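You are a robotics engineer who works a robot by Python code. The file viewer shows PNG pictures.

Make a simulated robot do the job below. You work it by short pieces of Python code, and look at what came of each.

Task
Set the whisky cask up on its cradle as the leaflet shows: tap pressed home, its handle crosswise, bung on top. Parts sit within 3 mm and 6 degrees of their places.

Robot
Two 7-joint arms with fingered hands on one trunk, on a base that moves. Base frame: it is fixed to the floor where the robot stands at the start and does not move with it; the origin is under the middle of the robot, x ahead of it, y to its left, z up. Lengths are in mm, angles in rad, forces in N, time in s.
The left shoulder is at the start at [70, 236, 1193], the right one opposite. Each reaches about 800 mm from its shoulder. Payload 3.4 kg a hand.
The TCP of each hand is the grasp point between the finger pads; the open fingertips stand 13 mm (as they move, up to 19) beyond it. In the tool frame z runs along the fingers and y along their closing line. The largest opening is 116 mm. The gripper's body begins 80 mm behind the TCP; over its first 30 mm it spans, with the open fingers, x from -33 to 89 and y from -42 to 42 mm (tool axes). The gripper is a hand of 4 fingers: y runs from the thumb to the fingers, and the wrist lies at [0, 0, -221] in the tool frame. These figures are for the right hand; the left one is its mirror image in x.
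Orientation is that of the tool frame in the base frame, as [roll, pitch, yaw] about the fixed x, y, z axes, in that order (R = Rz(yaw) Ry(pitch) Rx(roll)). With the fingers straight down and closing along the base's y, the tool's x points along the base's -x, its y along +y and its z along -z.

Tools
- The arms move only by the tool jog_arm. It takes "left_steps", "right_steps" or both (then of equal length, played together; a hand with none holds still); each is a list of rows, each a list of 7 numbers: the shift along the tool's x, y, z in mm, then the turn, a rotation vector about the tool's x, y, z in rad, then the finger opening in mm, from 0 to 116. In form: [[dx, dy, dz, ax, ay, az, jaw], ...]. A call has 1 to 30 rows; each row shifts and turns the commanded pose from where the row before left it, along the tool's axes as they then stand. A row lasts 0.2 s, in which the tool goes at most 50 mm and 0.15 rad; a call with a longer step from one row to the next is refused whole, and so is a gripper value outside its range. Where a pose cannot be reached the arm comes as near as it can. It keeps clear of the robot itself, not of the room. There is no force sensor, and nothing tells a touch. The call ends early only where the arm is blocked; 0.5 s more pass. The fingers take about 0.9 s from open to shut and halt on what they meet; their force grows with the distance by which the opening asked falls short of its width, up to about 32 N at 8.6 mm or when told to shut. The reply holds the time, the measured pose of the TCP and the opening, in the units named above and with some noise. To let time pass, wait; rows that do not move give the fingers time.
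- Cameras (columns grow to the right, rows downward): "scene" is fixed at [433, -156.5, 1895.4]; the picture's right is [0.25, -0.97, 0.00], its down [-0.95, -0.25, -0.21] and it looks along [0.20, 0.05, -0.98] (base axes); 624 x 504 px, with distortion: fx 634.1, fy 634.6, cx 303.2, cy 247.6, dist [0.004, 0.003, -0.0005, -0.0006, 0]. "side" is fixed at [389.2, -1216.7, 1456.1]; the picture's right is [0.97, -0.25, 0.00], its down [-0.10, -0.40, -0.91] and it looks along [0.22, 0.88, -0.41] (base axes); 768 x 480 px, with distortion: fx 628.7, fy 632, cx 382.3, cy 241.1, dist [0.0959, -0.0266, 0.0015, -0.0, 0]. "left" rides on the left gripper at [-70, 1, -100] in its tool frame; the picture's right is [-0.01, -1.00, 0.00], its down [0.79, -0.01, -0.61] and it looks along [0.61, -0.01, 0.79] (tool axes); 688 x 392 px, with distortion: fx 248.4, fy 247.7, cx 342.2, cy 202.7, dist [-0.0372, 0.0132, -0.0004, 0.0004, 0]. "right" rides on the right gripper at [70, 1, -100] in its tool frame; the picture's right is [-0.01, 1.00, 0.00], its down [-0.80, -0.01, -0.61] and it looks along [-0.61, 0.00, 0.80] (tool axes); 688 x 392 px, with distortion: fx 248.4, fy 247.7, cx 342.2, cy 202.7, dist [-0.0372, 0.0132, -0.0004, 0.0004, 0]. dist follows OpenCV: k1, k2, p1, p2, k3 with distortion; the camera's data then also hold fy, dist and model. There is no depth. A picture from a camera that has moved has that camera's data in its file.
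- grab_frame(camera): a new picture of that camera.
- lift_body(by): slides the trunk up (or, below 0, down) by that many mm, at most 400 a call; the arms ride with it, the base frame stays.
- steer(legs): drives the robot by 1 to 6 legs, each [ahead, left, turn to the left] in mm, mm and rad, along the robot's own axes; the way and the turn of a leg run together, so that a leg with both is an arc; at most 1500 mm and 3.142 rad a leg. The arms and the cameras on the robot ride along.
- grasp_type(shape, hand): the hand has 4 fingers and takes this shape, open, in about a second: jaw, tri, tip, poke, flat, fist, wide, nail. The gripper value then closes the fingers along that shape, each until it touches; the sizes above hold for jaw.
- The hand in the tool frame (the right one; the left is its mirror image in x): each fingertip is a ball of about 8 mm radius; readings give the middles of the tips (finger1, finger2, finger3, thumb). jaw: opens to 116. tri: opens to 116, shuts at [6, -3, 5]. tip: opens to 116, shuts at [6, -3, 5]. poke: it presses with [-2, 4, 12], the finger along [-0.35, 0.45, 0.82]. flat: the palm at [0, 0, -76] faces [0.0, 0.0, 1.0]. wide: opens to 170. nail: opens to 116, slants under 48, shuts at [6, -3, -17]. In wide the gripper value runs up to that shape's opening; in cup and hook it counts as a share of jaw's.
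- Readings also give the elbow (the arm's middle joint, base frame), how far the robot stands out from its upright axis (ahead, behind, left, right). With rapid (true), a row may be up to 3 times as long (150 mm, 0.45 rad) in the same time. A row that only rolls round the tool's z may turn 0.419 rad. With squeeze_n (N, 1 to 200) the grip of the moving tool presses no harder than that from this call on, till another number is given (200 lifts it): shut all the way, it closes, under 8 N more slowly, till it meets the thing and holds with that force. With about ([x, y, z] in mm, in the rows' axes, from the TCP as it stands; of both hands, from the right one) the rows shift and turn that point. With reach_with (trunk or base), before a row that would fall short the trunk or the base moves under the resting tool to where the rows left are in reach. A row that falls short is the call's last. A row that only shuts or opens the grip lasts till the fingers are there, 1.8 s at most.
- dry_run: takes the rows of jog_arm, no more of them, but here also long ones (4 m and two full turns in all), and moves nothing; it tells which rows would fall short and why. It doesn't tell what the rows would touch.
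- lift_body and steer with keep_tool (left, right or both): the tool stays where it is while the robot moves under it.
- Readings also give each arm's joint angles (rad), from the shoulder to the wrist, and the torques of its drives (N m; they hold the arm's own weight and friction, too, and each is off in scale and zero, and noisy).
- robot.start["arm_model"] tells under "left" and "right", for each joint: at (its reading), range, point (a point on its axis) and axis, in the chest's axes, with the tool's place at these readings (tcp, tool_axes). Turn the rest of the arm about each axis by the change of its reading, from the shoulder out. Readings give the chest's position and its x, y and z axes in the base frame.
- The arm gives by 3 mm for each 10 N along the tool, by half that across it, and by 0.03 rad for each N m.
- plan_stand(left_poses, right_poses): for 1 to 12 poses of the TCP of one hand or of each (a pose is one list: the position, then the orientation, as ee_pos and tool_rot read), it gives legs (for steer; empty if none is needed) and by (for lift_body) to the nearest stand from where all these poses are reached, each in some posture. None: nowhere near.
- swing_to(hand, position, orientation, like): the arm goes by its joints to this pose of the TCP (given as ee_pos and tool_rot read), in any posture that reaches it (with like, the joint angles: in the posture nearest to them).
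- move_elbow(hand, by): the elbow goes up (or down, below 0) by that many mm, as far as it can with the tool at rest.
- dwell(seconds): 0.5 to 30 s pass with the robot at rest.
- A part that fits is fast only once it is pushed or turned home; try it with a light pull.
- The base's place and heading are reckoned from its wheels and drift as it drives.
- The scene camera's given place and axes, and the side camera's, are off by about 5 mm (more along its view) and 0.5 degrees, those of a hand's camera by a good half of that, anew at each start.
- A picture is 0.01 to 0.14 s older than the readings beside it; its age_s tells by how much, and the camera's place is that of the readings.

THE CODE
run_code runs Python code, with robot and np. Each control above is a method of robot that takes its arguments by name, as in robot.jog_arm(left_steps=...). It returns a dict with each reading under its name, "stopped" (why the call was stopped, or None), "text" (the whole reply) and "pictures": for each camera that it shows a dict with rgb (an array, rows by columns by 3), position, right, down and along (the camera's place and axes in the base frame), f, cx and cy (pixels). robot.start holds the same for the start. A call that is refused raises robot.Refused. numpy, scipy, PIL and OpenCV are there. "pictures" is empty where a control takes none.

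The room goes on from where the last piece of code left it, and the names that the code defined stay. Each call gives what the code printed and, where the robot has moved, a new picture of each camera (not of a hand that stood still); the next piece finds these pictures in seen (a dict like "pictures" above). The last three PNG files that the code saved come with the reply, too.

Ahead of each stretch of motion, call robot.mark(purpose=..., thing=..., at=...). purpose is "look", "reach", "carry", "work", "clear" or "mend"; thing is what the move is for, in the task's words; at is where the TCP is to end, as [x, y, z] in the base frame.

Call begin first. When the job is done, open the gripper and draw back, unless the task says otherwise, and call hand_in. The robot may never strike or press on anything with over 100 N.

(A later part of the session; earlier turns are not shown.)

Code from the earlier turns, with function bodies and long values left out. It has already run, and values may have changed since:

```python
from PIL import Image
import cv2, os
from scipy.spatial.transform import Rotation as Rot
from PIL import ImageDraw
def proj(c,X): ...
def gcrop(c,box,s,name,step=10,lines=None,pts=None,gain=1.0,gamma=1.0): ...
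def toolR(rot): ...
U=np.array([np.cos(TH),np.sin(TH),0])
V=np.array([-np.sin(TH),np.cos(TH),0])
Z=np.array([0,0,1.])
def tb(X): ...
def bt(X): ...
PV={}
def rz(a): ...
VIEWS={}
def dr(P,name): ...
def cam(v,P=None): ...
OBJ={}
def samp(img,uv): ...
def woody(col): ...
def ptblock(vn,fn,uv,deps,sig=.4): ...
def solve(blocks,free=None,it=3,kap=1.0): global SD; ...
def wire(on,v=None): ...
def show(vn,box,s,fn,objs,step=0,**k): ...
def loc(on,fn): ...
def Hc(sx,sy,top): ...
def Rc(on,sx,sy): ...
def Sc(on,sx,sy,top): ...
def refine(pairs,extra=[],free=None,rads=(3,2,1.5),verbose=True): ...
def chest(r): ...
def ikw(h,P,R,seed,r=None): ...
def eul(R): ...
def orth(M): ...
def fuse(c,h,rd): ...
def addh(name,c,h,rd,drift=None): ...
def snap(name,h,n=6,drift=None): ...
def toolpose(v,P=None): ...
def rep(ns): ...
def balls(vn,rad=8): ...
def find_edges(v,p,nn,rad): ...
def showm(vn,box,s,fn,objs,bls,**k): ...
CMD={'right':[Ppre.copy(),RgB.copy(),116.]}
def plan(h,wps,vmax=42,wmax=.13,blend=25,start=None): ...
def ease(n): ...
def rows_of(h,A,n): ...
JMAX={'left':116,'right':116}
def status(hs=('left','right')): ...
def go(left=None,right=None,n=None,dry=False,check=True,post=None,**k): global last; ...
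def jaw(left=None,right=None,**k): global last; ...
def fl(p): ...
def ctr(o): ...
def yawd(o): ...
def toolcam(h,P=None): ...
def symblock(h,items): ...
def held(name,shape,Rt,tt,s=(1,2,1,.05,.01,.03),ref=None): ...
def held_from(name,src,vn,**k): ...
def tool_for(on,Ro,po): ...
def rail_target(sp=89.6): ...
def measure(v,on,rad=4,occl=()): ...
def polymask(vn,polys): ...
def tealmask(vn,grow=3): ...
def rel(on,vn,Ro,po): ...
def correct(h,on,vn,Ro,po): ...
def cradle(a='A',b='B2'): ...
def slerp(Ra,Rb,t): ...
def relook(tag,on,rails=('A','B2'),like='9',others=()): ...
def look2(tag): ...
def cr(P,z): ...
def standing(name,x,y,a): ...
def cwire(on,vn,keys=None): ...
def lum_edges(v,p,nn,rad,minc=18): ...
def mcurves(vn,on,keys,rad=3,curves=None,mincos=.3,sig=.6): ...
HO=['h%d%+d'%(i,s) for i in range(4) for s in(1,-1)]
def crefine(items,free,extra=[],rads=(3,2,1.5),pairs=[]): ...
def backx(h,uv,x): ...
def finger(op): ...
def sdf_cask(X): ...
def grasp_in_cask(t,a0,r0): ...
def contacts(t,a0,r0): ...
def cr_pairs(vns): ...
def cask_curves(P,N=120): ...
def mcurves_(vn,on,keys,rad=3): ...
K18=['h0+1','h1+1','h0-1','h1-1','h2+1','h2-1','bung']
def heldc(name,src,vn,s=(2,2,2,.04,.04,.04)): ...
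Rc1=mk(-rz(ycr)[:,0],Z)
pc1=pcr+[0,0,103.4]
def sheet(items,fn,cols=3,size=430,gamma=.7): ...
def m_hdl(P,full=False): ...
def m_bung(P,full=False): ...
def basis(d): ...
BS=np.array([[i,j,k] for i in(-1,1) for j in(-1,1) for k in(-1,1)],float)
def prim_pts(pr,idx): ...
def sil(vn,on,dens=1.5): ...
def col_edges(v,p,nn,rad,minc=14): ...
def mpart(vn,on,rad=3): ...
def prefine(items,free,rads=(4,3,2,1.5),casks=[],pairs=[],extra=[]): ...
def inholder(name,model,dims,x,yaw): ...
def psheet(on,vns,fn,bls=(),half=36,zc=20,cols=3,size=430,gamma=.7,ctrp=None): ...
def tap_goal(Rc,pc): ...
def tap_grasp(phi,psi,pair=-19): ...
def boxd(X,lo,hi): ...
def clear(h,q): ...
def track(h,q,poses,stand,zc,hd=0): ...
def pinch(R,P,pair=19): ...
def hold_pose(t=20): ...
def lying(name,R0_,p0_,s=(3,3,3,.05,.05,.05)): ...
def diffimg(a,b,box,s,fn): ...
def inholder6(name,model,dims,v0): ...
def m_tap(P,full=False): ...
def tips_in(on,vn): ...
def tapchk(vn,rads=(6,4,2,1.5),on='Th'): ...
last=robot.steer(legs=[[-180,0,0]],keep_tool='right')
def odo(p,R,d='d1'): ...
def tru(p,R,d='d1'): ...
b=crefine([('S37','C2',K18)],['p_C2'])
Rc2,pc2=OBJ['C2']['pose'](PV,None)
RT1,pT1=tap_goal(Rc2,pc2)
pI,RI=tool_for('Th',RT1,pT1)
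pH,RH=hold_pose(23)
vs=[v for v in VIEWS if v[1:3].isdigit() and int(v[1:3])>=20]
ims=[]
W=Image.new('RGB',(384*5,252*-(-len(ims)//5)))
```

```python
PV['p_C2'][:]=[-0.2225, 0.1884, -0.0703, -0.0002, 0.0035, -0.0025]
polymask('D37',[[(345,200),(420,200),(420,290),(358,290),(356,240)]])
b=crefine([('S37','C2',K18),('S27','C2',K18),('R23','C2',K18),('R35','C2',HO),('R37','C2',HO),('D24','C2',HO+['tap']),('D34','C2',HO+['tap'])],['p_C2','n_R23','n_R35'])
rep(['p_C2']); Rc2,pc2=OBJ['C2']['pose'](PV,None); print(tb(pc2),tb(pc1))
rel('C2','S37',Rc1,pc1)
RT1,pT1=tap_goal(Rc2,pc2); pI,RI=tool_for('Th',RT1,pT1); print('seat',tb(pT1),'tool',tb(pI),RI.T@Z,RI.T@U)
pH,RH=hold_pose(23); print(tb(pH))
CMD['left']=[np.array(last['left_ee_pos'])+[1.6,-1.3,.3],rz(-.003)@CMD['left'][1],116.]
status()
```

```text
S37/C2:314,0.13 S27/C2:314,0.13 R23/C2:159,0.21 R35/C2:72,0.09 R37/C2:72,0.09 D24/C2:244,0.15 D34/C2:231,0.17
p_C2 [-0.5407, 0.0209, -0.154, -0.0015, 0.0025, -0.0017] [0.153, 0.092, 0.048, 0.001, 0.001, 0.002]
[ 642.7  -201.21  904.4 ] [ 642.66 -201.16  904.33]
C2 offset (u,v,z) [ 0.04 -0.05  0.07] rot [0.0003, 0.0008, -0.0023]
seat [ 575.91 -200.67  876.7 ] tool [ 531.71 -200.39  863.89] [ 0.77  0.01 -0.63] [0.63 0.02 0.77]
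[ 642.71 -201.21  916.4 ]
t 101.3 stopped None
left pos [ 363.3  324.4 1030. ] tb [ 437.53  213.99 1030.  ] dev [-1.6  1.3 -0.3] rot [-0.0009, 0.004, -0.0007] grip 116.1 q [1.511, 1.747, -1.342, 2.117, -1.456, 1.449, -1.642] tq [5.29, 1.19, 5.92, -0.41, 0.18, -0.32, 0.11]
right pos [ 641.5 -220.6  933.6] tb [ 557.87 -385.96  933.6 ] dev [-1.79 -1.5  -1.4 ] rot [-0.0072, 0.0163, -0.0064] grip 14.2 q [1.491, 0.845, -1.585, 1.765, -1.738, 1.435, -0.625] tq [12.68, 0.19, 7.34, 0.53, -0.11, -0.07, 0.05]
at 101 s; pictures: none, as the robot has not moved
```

```python
robot.mark(purpose='reach',thing='cask (steady it with the left hand) while the tap is carried to its hole',at=[float(x) for x in odo(pH,RH)[0].round(0)])
last=robot.grasp_type(shape='wide',hand='left'); JMAX['left']=170; CMD['left'][2]=last['left_grip_width']
print(last['left_grip_width'],last['left_fingertips'],last['right_grip_width'],last['right_fingertips'])
CMD['left'][2]=170.
pHo,RHo=odo(pH,RH); pIo,RIo=odo(pI,RI); ax=-RT1[:,2]
bias=np.array([1.5,0,0.5])
LW=[(pHo+Z*125-U*25+V*30,RHo,155),(pHo+Z*55-U*10,RHo,150),(pHo+bias,RHo,142)]
RW=[(bt([495,-325,905]),slerp(CMD['right'][1],RIo,.65),0),(pIo-ax*42+bias,RIo,0)]
go(left=LW,right=RW,dry=True)
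```

```text
169.8 [[-19.2, 94.2, -12.7], [18.4, 93.4, -13.3], [18.3, -93.0, -12.6], [-18.9, -94.4, -13.2]] 14.2 [[19.2, 15.1, 2.7], [-18.3, 5.4, 3.3], [-19.4, -4.8, 3.9], [18.3, -15.8, 3.4]]
18 every row is in reach
left fingertips at the last pose, as now bent (base frame): [[660.0, 74.0, 935.0], [626.0, 65.0, 920.0], [675.0, -115.0, 920.0], [709.0, -107.0, 935.0]]
right fingertips at the last pose, as now bent (base frame): [[543.0, -73.0, 877.0], [516.0, -69.0, 848.0], [514.0, -60.0, 847.0], [534.0, -42.0, 876.0]]
at 102 s; pictures: scene, left, side
```

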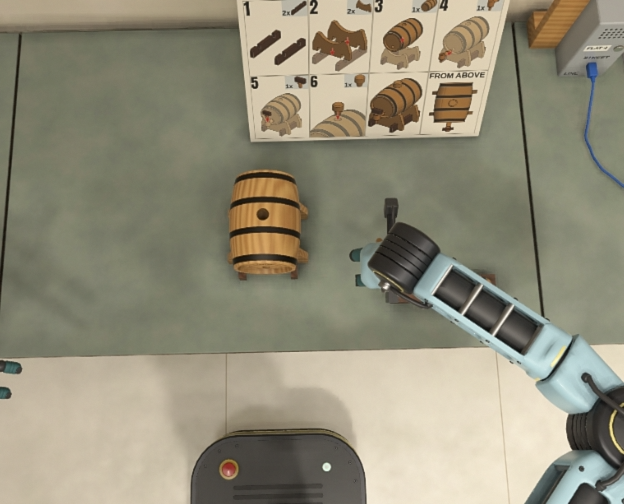

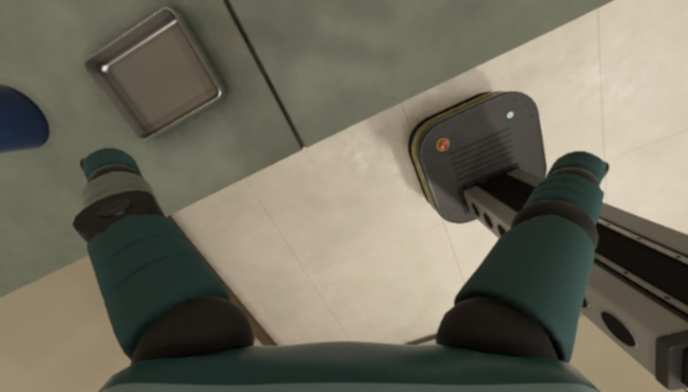

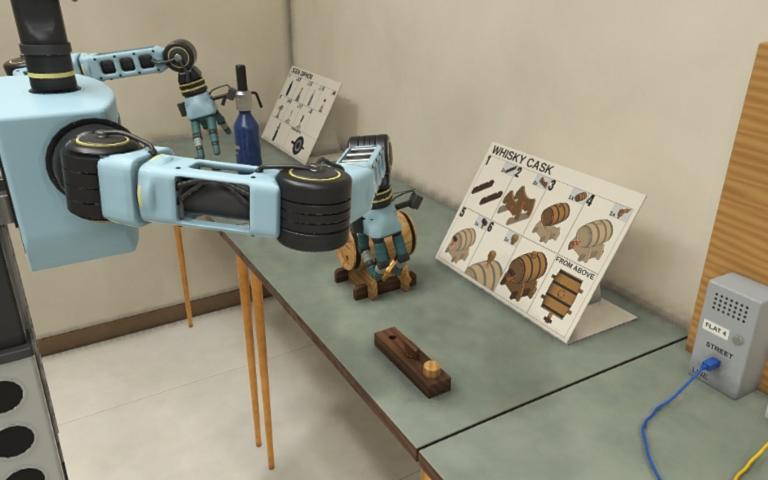

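```python
go(left=LW,right=RW,n=22)
snap('L38','left',drift='d1'); snap('R38','right',drift='d1'); snap('D38','side'); snap('S38','scene'); VIEWS['D38']['with_right']='R38'; VIEWS['S38']['with_right']='R38'
show('L38',(0,0,688,392),2,'/tmp/a.png',[cwire('C2','L38')])
show('R38',(172,0,516,260),4,'/tmp/b.png',[cwire('C2','R38')])
gcrop(cam('D38'),(260,170,440,320),7,'/tmp/c.png',0,gamma=.7)
print(last['left_fingertips'],last['right_fingertips'])
```

```text
t 107.9 stopped None
left pos [671.8 -21.1 915.9] tb [ 641.03 -202.1   915.9 ] dev [-2.    0.03 -1.  ] rot [0.0011, 0.0041, -0.0015] grip 144.0 q [1.414, 0.133, -1.578, 1.23, -2.073, 1.316, -0.426] tq [15.53, -0.04, 5.42, 0.87, -0.2, -0.19, 0.15]
right pos [523.6 -61.2 864. ] tb [ 487.5 -200.6  864. ] dev [-2.53 -0.   -0.43] rot [-0.0024, 0.0157, -0.0033] grip 13.4 q [1.335, 0.298, -2.012, 2.054, -2.848, 1.588, 0.442] tq [10.1, -0.84, 6.07, 1.72, -0.71, 0.34, 0.0]
[[-19.2, 79.6, -3.9], [19.4, 78.6, -3.9], [18.6, -78.9, -4.1], [-18.2, -79.1, -3.6]] [[18.8, 15.5, 3.9], [-18.3, 5.4, 3.3], [-19.4, -4.8, 3.9], [18.1, -14.7, 4.3]]
at 108 s; pictures: scene, right, left, side, a.png, b.png, c.png
```

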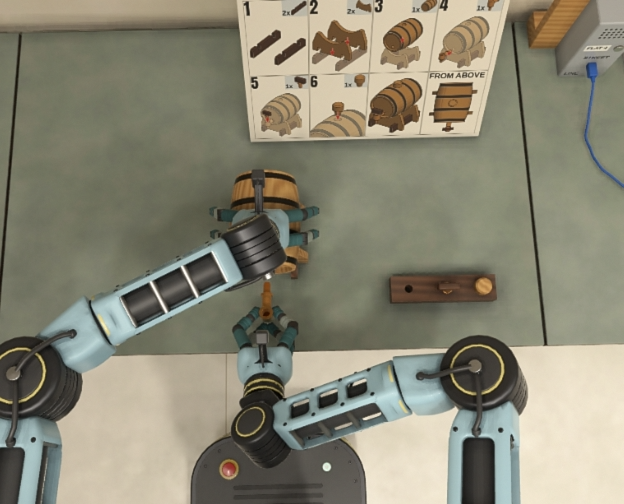

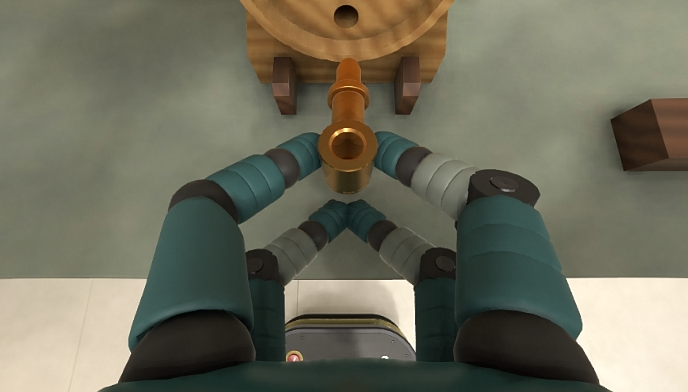

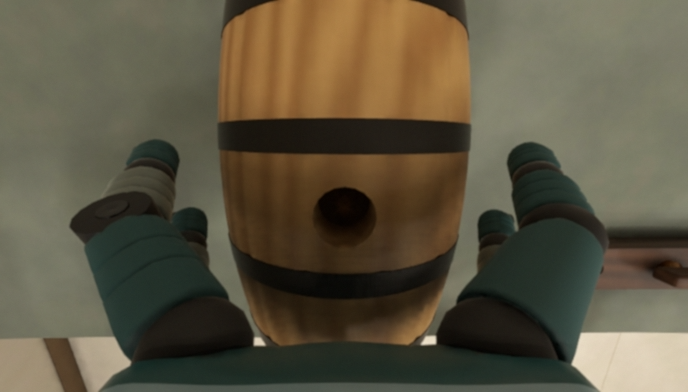

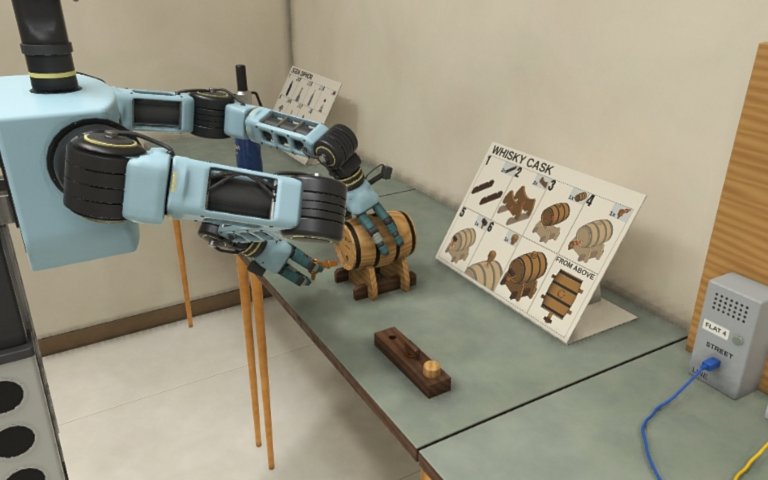

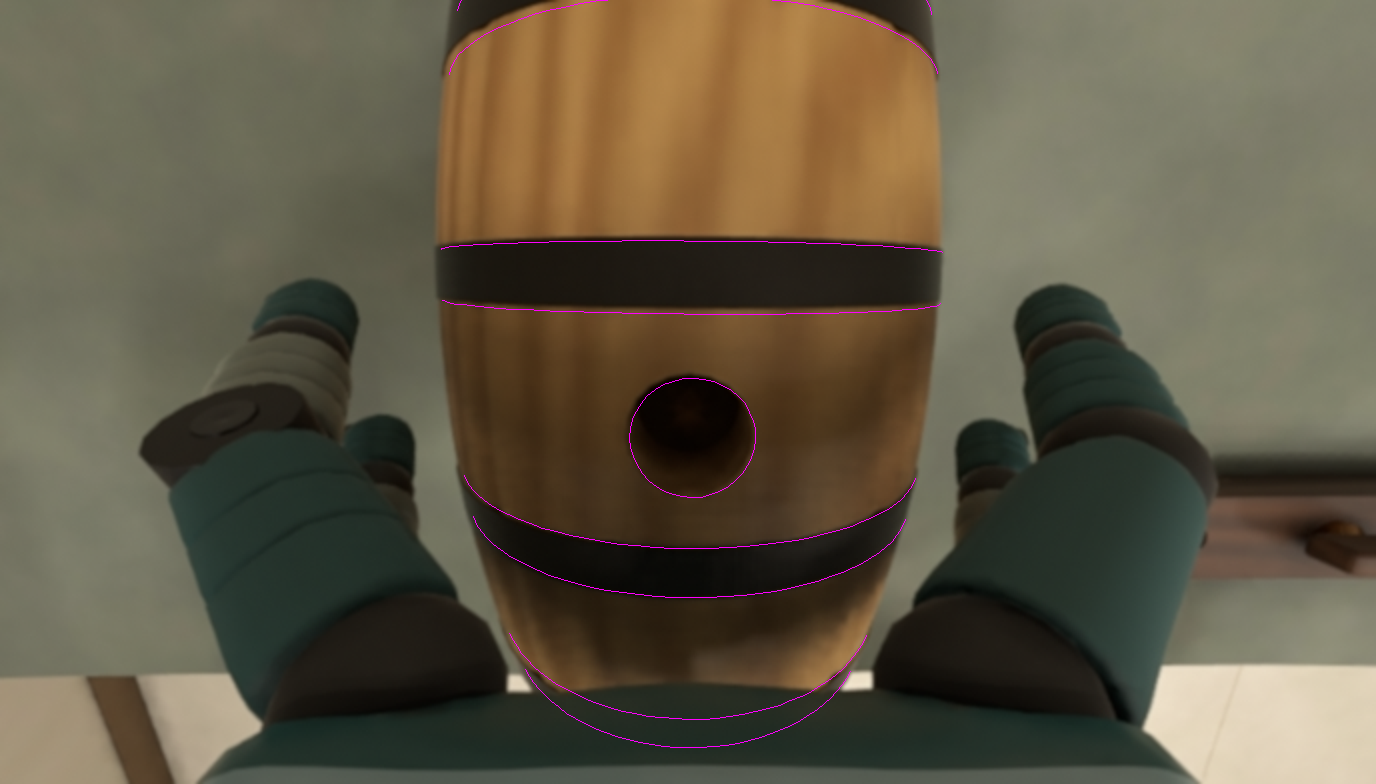

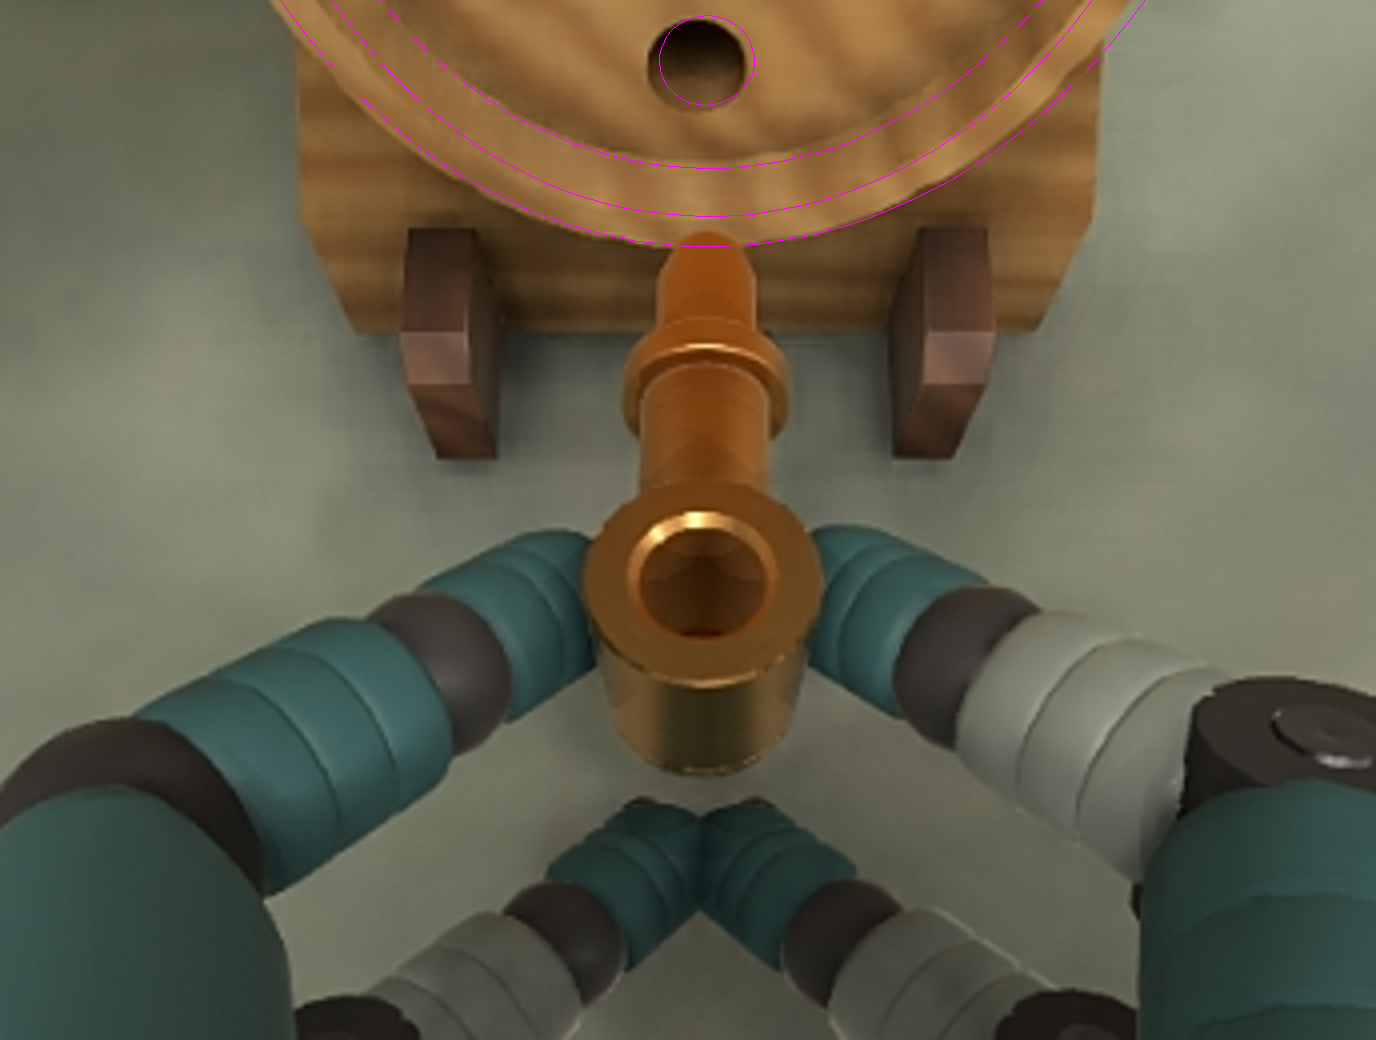

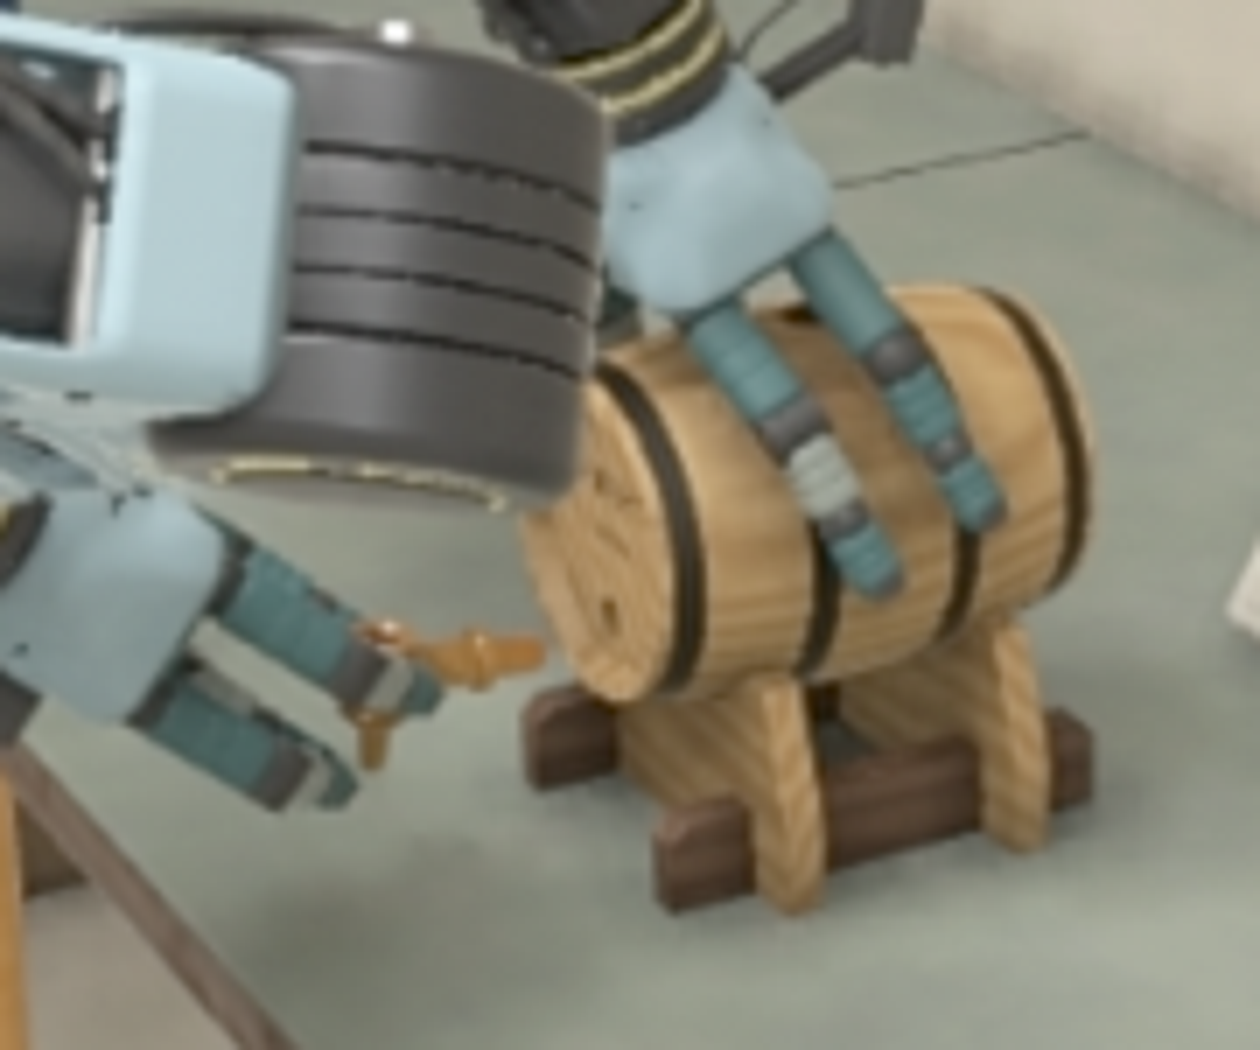

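```python
tealmask('R38',2); tealmask('L38',3); tealmask('D38',1); tealmask('S38',1)
polymask('L38',[[(0,335),(688,335),(688,392),(0,392)]])
h0=PV['h_Th'].copy()
b=prefine([('R38','Th')],['h_Th'],rads=(10,8,6,4,2,1.5)); rep(['h_Th'])
b=prefine([('R38','Th'),('D38','Th'),('S38','Th')],['h_Th','n_R38'],rads=(2,1.5)); rep(['h_Th','n_R38'])
psheet('Th',['R38','D38','S38'],'/tmp/a.png',b,half=40,zc=12,size=520)
print(tips_in('Th','R38'))
b2=crefine([('L38','C2',K18)],['n_L38']); rep(['n_L38'])
R,p=toolpose('L38'); print('left in cask',Rc2.T@(p-pc2),Rot.from_matrix(R@RH.T).as_rotvec())
print(tips_in('C2','L38'))
```

```text
R38/Th:208,0.18
h_Th [-2.7158, -0.9241, 4.8616, -0.0242, 0.1347, 0.0095] [0.176, 0.027, 0.123, 0.002, 0.003, 0.008]
R38/Th:207,0.19 D38/Th:72,0.12 S38/Th:97,0.16
h_Th [-2.6607, -0.9272, 4.8992, -0.0245, 0.1358, 0.0052] [0.164, 0.027, 0.115, 0.002, 0.003, 0.008]
n_R38 [0.0947, -0.9139, 0.0215, 0.0001, 0.0001, -0.0004] [0.192, 0.151, 0.251, 0.001, 0.001, 0.001]
[[ -0.61 -14.9   27.48]
 [-31.01  -5.35  49.01]
 [-32.26   4.84  49.39]
 [ -1.41  15.29  28.33]]
L38/C2:144,0.24
n_L38 [-0.3957, -0.6716, -0.6798, 0.0003, -0.0013, -0.0006] [0.035, 0.053, 0.055, 0.001, 0.001, 0.001]
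left in cask [11.19  0.25  1.41] [ 0.  0. -0.]
[[ 22.42  79.81 -14.87]
 [  7.44  78.89  20.7 ]
 [  7.57 -78.61  20.23]
 [ 21.39 -78.89 -13.88]]
at 108 s; pictures: a.png
```

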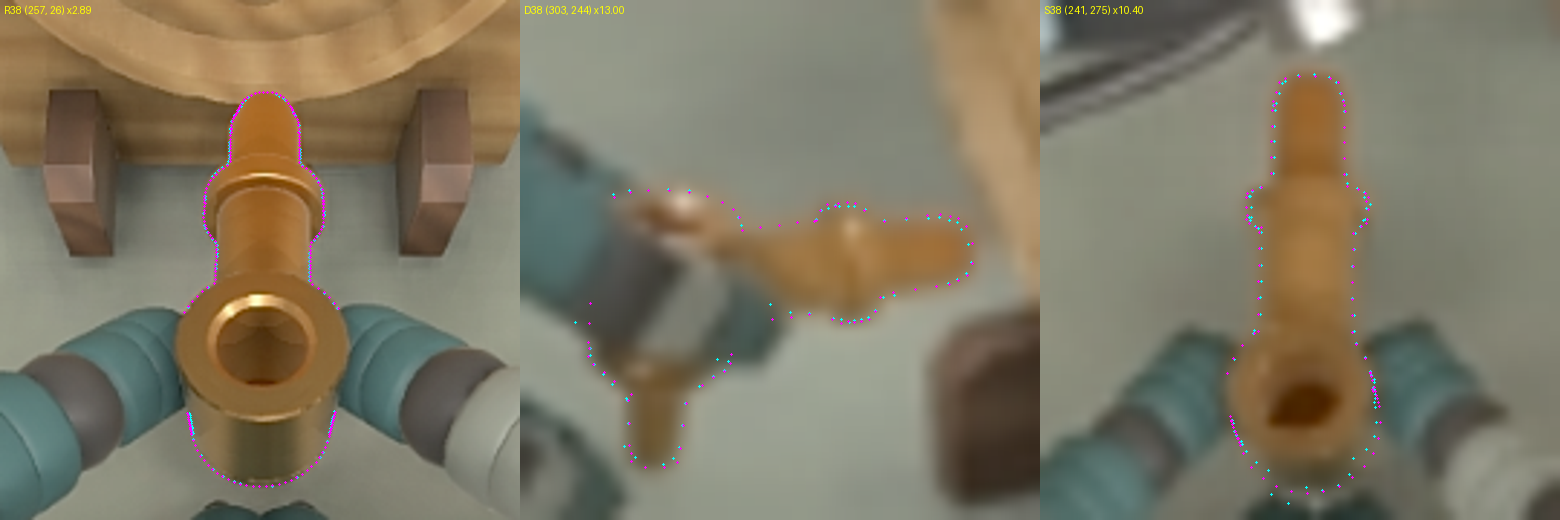

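```python
print(list(cask_curves(PV)))
b=prefine([('R38','Th'),('D38','Th'),('S38','Th')],['h_Th','n_R38'],rads=(3,2,1.5),casks=[('R38','C2',['tap'])]); rep(['h_Th','n_R38'])
showm('R38',(290,0,400,90),12,'/tmp/a.png',[cwire('C2','R38'),'N','A3','B3'],b,gamma=.8)
RT,pT=rel('Th','R38',RT1,pT1); tipw=pT-RT[:,2]*18.55; print('tip rel. hole',RT1.T@(tipw-pT1))
t0=robot.grab_frame(camera='right'); print(t0.get('t'))
snap('R38b','right',drift='d1'); d=np.abs(VIEWS['R38b']['f32']-VIEWS['R38']['f32'])[50:200,320:380]; print(d.mean(),d.max())
print([ (j['range']) for j in (robot.start['arm_model']['right']['joints'] if 'joints' in robot.start['arm_model']['right'] else [])])
```

```text
['h0+1', 'h1+1', 'h2+1', 'h3+1', 'h0-1', 'h1-1', 'h2-1', 'h3-1', 'tap', 'bung', 'rim', 'rimin', 'floor']
R38/Th:207,0.18 D38/Th:69,0.13 S38/Th:96,0.07 R38/C2:32,0.38
h_Th [-2.7009, -0.9268, 4.8953, -0.0248, 0.1355, 0.0064] [0.159, 0.027, 0.114, 0.002, 0.003, 0.007]
n_R38 [0.3599, -0.9944, 0.3835, 0.0002, -0.0004, -0.0007] [0.185, 0.122, 0.184, 0.001, 0.001, 0.001]
Th offset (u,v,z) [-43.68  -0.86  -2.82] rot [-0.0051, 0.1043, -0.0029]
tip rel. hole [-4.78 -1.57 25.21]
None
1.0718518 6.0
[]
at 108 s; pictures: a.png
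```

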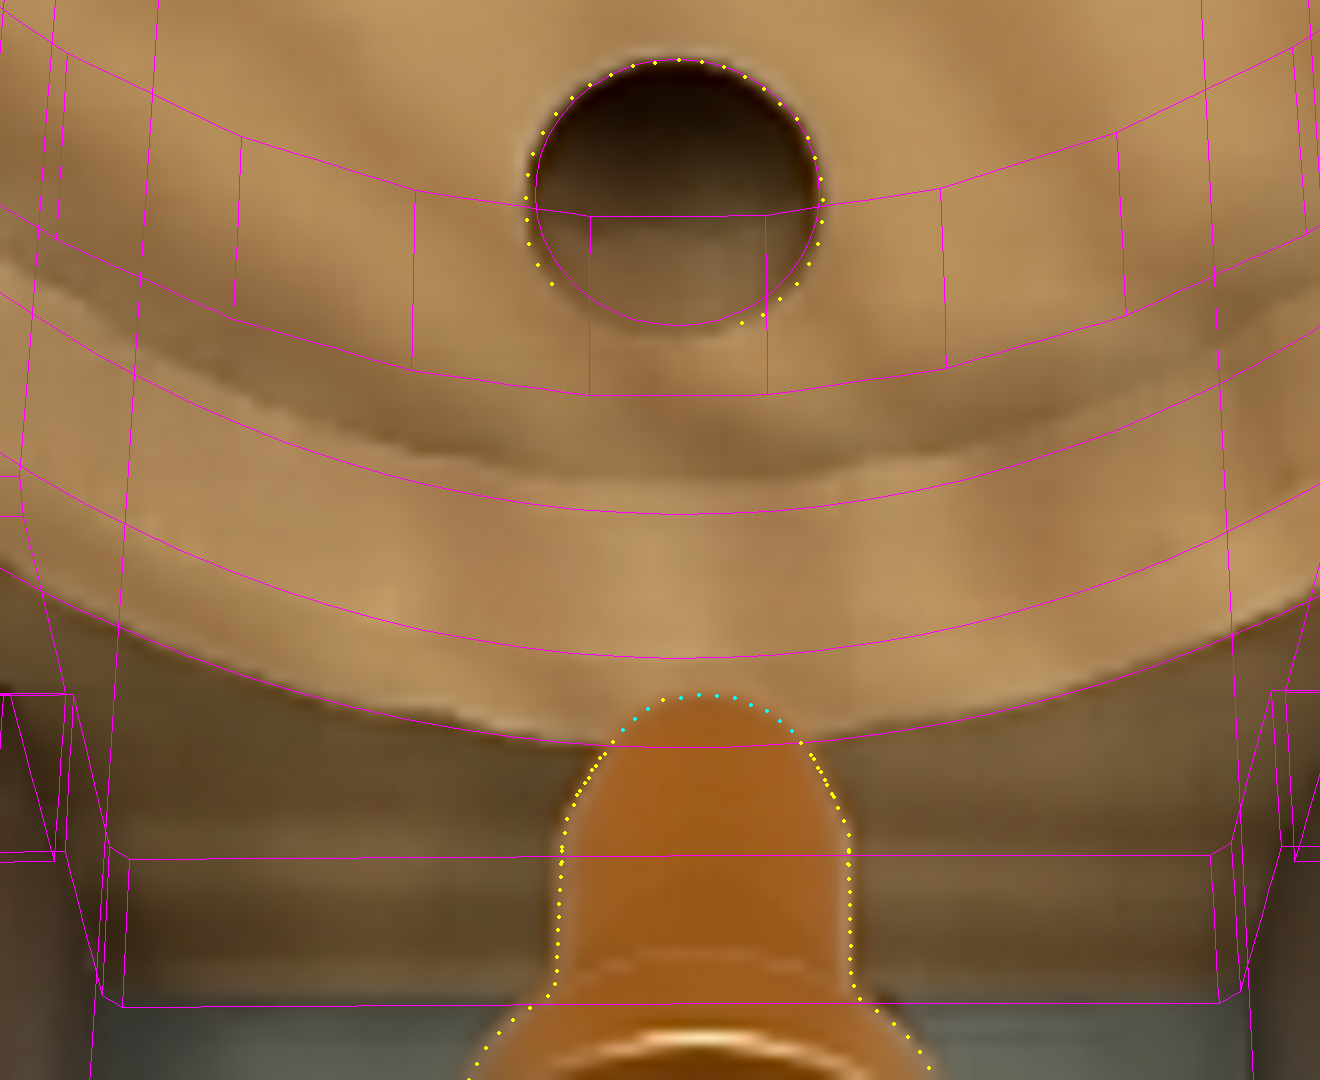

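```python
PV['cask'][6]=6.25
b=prefine([('R38','Th'),('D38','Th'),('S38','Th'),('R37','G')],['h_Th','n_R38','n_L38','n_R37','d1'],rads=(2,1.5),casks=[('R38','C2',['tap']),('L38','C2',K18),('R37','C2',HO)]); rep(['h_Th','n_R38','d1','n_L38'])
def taprel(vn,on='Th',ck='C2'):
    Rc,pc=OBJ[ck]['pose'](PV,VIEWS[vn]); Rg,pg=tap_goal(Rc,pc); RT,pT=OBJ[on]['pose'](PV,VIEWS[vn])
    print('collar rel (up,left,out)',(Rg.T@(pT-pg)).round(2),'tip',(Rg.T@(pT-RT[:,2]*18.55-pg)).round(2),'rot',Rot.from_matrix(Rg.T@RT).as_rotvec().round(3).tolist()); return Rg,pg
taprel('R38'); print(RT1[:,1]@V)
pA,RA=correct('right','Th','R38',RT1,pT1+RT1[:,2]*(18.55+4))
print(tb(pA),tb(CMD['right'][0]))
robot.mark(purpose='carry',thing='tap to its hole, cask steadied by the left hand',at=[float(x) for x in pA.round(0)])
go(left=[(CMD['left'][0]+Z*.5,CMD['left'][1],95)],right=[(pA,RA,0)],n=8)
print(last['left_fingertips'],last['right_fingertips'])
```

```text
R38/Th:208,0.18 D38/Th:70,0.20 S38/Th:96,0.08 R37/G:104,0.05 R38/C2:32,0.12 L38/C2:144,0.23 R37/C2:72,0.10
h_Th [-2.7393, -0.9303, 4.8804, -0.0247, 0.1352, 0.0062] [0.161, 0.027, 0.114, 0.002, 0.003, 0.007]
n_R38 [-0.0046, -0.7776, 0.5549, 0.0003, -0.0006, -0.0005] [0.19, 0.144, 0.219, 0.001, 0.001, 0.001]
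d1 [1.5668, 0.8853, 0.0011] [0.226, 0.151, 0.001]
n_L38 [-0.9824, -0.3055, -0.6841, 0.0003, -0.0015, -0.0003] [0.232, 0.164, 0.055, 0.001, 0.001, 0.001]
collar rel (up,left,out) [-2.71 -1.61 43.47] tip [-4.63 -1.68 25.02] rot [-0.004, 0.104, 0.006]
0.999968436991431
[ 512.09 -199.93  862.74] [ 489.94 -201.29  864.43]
t 110.0 stopped None
left pos [672.2 -20.5 917.7] tb [ 641.57 -201.63  917.7 ] dev [-1.6   0.63  0.3 ] rot [0.0025, 0.0024, -0.0011] grip 105.7 q [1.417, 0.134, -1.576, 1.232, -2.073, 1.319, -0.428] tq [13.78, 0.93, 4.58, 0.22, -0.11, 0.02, 0.13]
right pos [543.9 -55.6 861. ] tb [ 508.56 -200.71  861.  ] dev [-3.18 -1.7  -1.74] rot [-0.0083, 0.0199, -0.0034] grip 13.5 q [1.452, 0.204, -2.161, 1.983, -2.857, 1.545, 0.59] tq [10.87, -0.66, 6.0, 1.02, -0.61, 0.44, 0.0]
[[-19.8, 59.3, 4.8], [19.5, 61.7, 5.0], [18.4, -62.6, 5.2], [-19.4, -59.2, 5.3]] [[18.4, 14.4, 3.4], [-18.3, 5.4, 3.3], [-19.4, -4.8, 3.9], [18.5, -15.2, 3.8]]
at 110 s; pictures: scene, right, left, side
```

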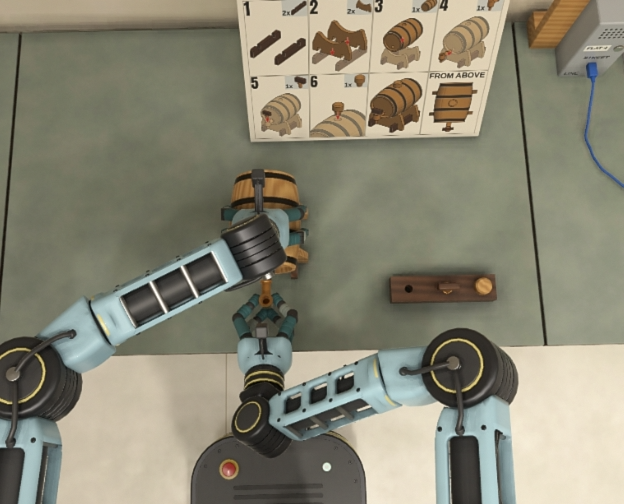

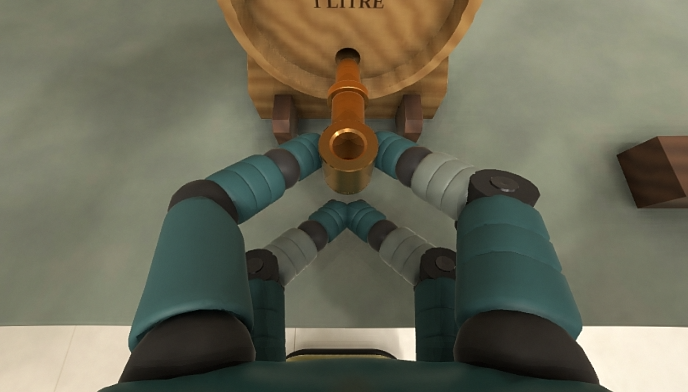

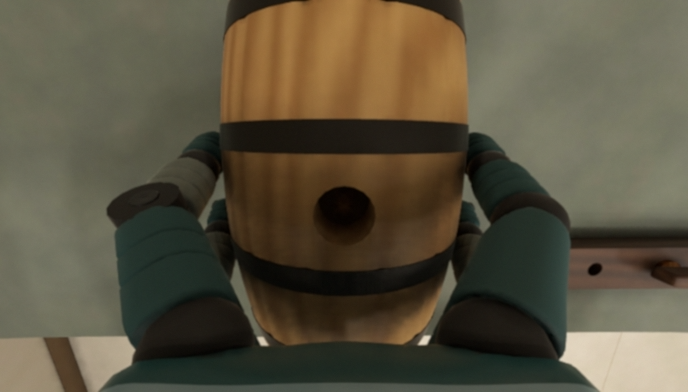

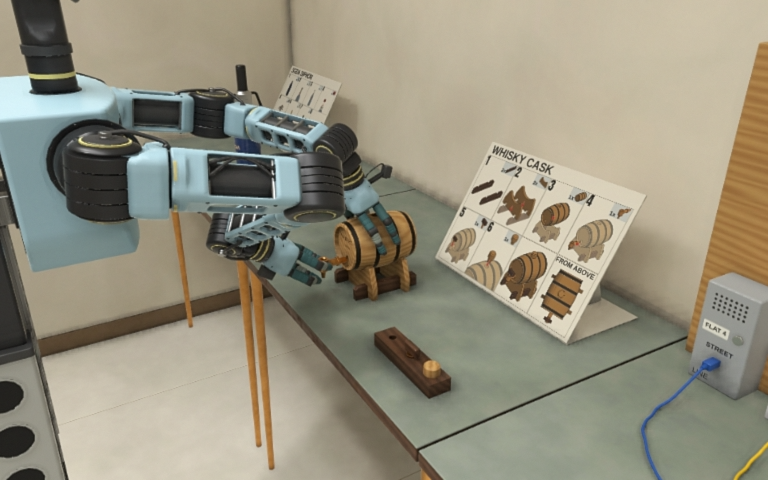

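```python
def views(n,hs='LRDS'):
    if 'L' in hs: snap('L%d'%n,'left',drift='d1'); tealmask('L%d'%n,3); polymask('L%d'%n,[[(0,335),(688,335),(688,392),(0,392)]])
    if 'R' in hs: snap('R%d'%n,'right',drift='d1'); tealmask('R%d'%n,2)
    for a,c in(('D','side'),('S','scene')):
        if a in hs: v='%s%d'%(a,n); snap(v,c); VIEWS[v]['with_right']='R%d'%n; tealmask(v,1)
views(39)
lying('C3',Rc2,pc2,(1.5,1.5,1.5,.02,.02,.02))
import copy
def partmask(vn,on,grow=2,full=True):
    v=VIEWS[vn]; c=cam(v); R,t=OBJ[on]['pose'](PV,v); m=np.zeros(v['rgb'].shape[:2],np.uint8); ph=np.linspace(0,2*np.pi,24,endpoint=False)
    for pr in OBJ[on]['model'](PV):
        if pr[0]=='rev':
            for i in range(len(pr[3])-1): cv2.fillConvexPoly(m,cv2.convexHull(proj(c,prim_pts(pr,np.r_[np.c_[np.full(24,i),ph],np.c_[np.full(24,i+1),ph]])[0]@R.T+t).round().astype(np.int32)),1)
        elif pr[0]=='box': cv2.fillConvexPoly(m,cv2.convexHull(proj(c,(pr[1]+BS*(pr[2]+pr[3]))@R.T+t).round().astype(np.int32)),1)
    return cv2.dilate(m,np.ones((2*grow+1,)*2,np.uint8))>0
def twin(vn,ons,grow=2):
    """same view with the parts masked out, for things behind them"""
    v=dict(VIEWS[vn]); m=v.get('mask',np.zeros(v['rgb'].shape[:2],bool)).copy()
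    for on in ons: m|=partmask(vn,on,grow)
    v['mask']=m; VIEWS[vn+'x']=v; return vn+'x'
b=prefine([('R39','Th')],['h_Th'],rads=(4,2,1.5)); rep(['h_Th'])
twin('R39',['Th']); twin('D39',['Th'],1); twin('S39',['Th'],1)
polymask('D39x',[[(250,150),(400,150),(400,205),(345,218),(330,222),(250,222)]]); polymask('S39x',[[(0,215),(250,210),(250,165),(268,165),(268,205),(300,210),(300,300),(0,420)]])
b=prefine([('R39','Th'),('D39','Th'),('S39','Th')],['h_Th','n_R39','n_L39','p_C3'],rads=(3,2,1.5),casks=[('R39x','C3',['tap','rim']),('L39','C3',K18),('D39x','C3',HO+['tap']),('S39x','C3',HO)]); rep(['h_Th','n_R39','n_L39','p_C3'])
taprel('R39',ck='C3')
for x in b:
    if x['name'][0].endswith('x'): x['name']=(x['name'][0][:-1],x['name'][1])
showm('R39',(290,20,410,120),11,'/tmp/a.png',[cwire('C3','R39')],b,gamma=.8)
showm('D39',(300,200,420,305),11,'/tmp/b.png',[],b,gamma=.7)
```

```text
R39/Th:201,0.22
h_Th [-3.1735, -0.7208, 4.8753, -0.0123, 0.1434, 0.0014] [0.189, 0.032, 0.135, 0.002, 0.003, 0.008]
R39/Th:201,0.24 D39/Th:77,0.23 S39/Th:88,0.10 R39x/C3:41,0.11 L39/C3:156,0.26 D39x/C3:294,0.19 S39x/C3:130,0.12
h_Th [-3.2613, -0.7206, 4.8333, -0.0125, 0.1436, 0.0007] [0.16, 0.031, 0.114, 0.002, 0.003, 0.007]
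n_R39 [0.0131, -0.4684, 0.5325, 0.0003, -0.0004, -0.0002] [0.14, 0.141, 0.199, 0.001, 0.001, 0.001]
n_L39 [-0.5922, -0.3288, -0.7663, -0.0, -0.0002, -0.0004] [0.094, 0.173, 0.197, 0.001, 0.001, 0.001]
p_C3 [-0.7615, 0.1871, -0.2311, 0.0012, 0.0032, 0.0009] [0.189, 0.146, 0.092, 0.001, 0.001, 0.002]
collar rel (up,left,out) [-0.86 -0.36 22.77] tip [-1.04 -0.18  4.22] rot [0.01, 0.01, -0.001]
at 110 s; pictures: a.png, b.png
```

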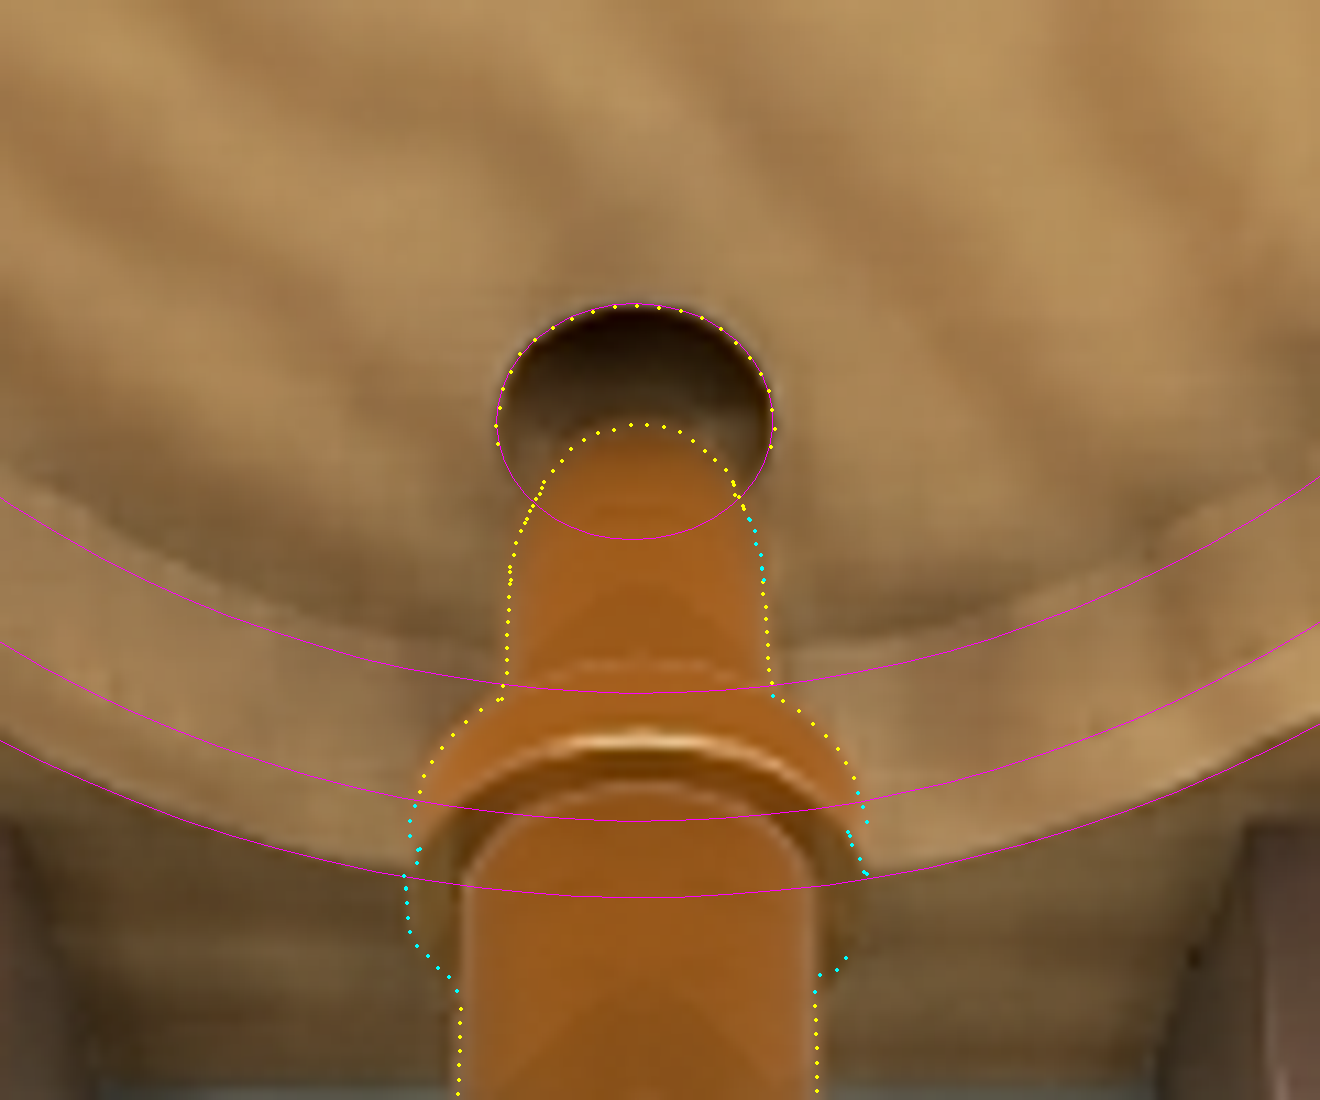

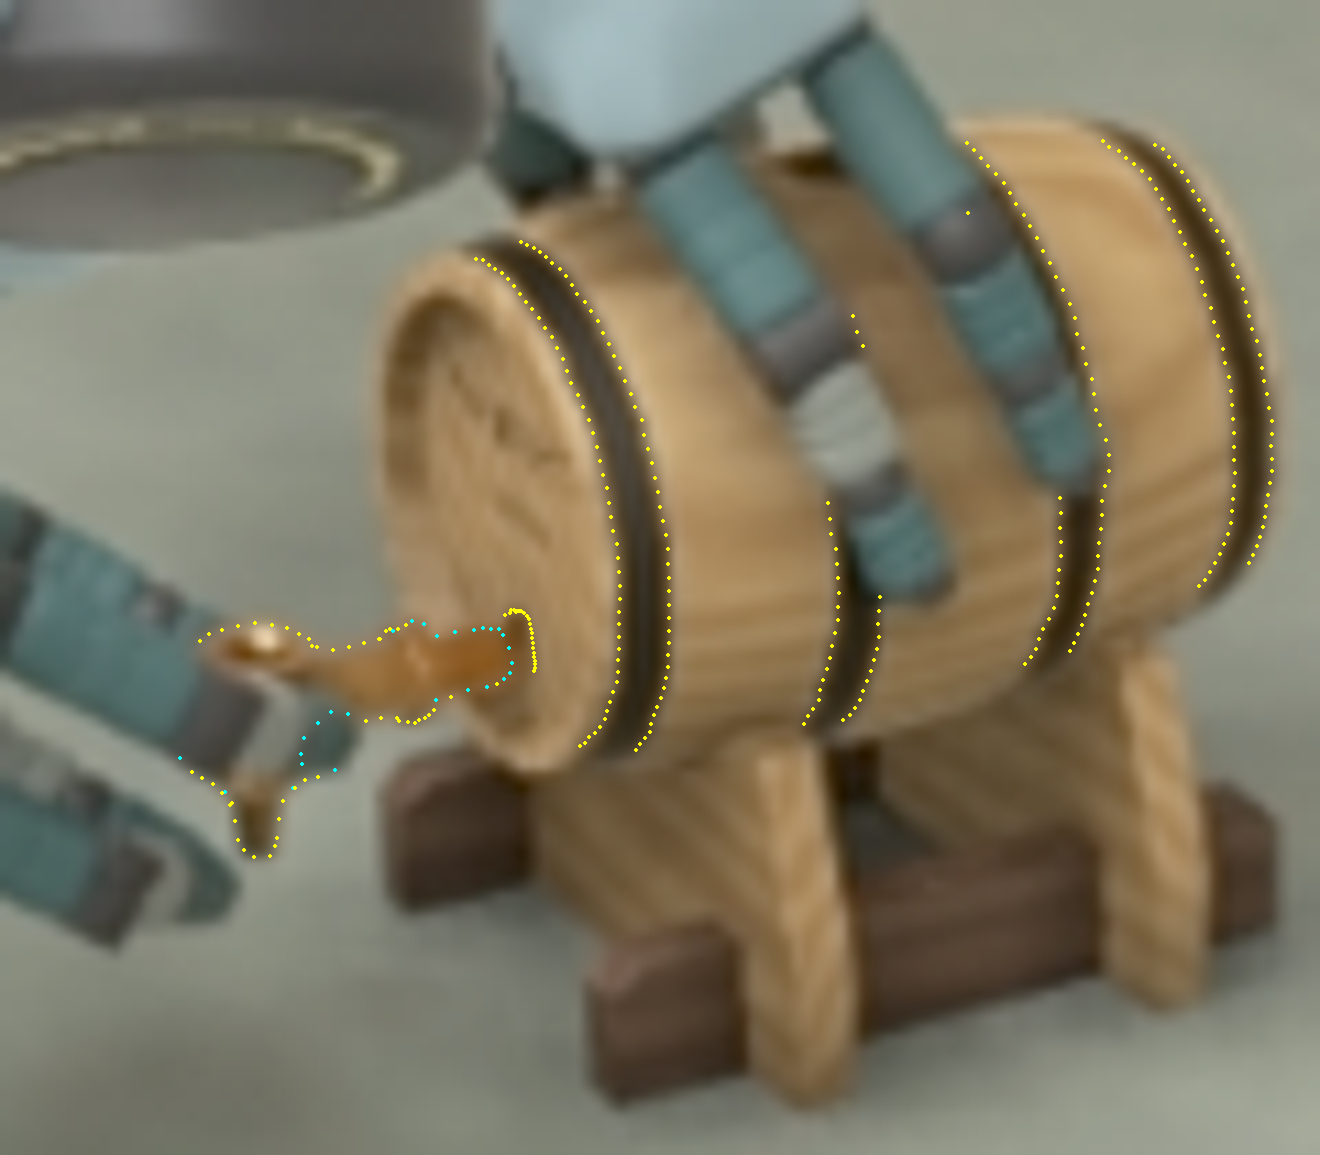

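```python
Rg,pg=taprel('R39',ck='C3')
p1,R1=correct('right','Th','R39',Rg,pg+Rg@[.2,0,18.55+2.5]); p2,R2=correct('right','Th','R39',Rg,pg+Rg@[.2,0,6])
robot.mark(purpose='carry',thing='tap into the hole in the cask head',at=[float(x) for x in p2.round(0)])
tq0=(np.array(last['left_joint torques']),np.array(last['right_joint torques']))
go(right=[(p1,R1,0),(p2,R2,0)],n=9,blend=1.5)
print(last['right_fingertips'],last['left_ee_pos'],last['left_joint torques'])
views(40)
b=prefine([('R40','Th')],['h_Th'],rads=(6,4,2,1.5)); rep(['h_Th'])
gcrop(cam('R40'),(270,20,430,220),6,'/tmp/a.png',0,gamma=.8)
```

```text
collar rel (up,left,out) [-0.86 -0.36 22.77] tip [-1.04 -0.18  4.22] rot [0.01, 0.01, -0.001]
t 112.1 stopped None
right pos [559.5 -49.7 862.9] tb [ 525.18 -199.25  862.9 ] dev [-3.68 -1.01 -0.41] rot [-0.0065, 0.0161, -0.0053] grip 13.5 q [1.454, 0.201, -2.154, 1.934, -2.855, 1.513, 0.576] tq [11.42, -0.48, 6.07, 0.4, -0.71, 0.4, -0.02]
[[18.4, 14.4, 3.4], [-18.3, 5.4, 3.3], [-19.4, -4.8, 3.9], [18.5, -15.2, 3.8]] [672.2, -20.4, 917.7] [13.61, 0.6, 4.66, -0.04, -0.12, 0.11, 0.14]
R40/Th:150,0.16
h_Th [-2.9973, -0.9276, 5.1401, -0.018, 0.1441, 0.0016] [0.239, 0.059, 0.123, 0.003, 0.005, 0.007]
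at 112 s; pictures: scene, right, side, a.png
```

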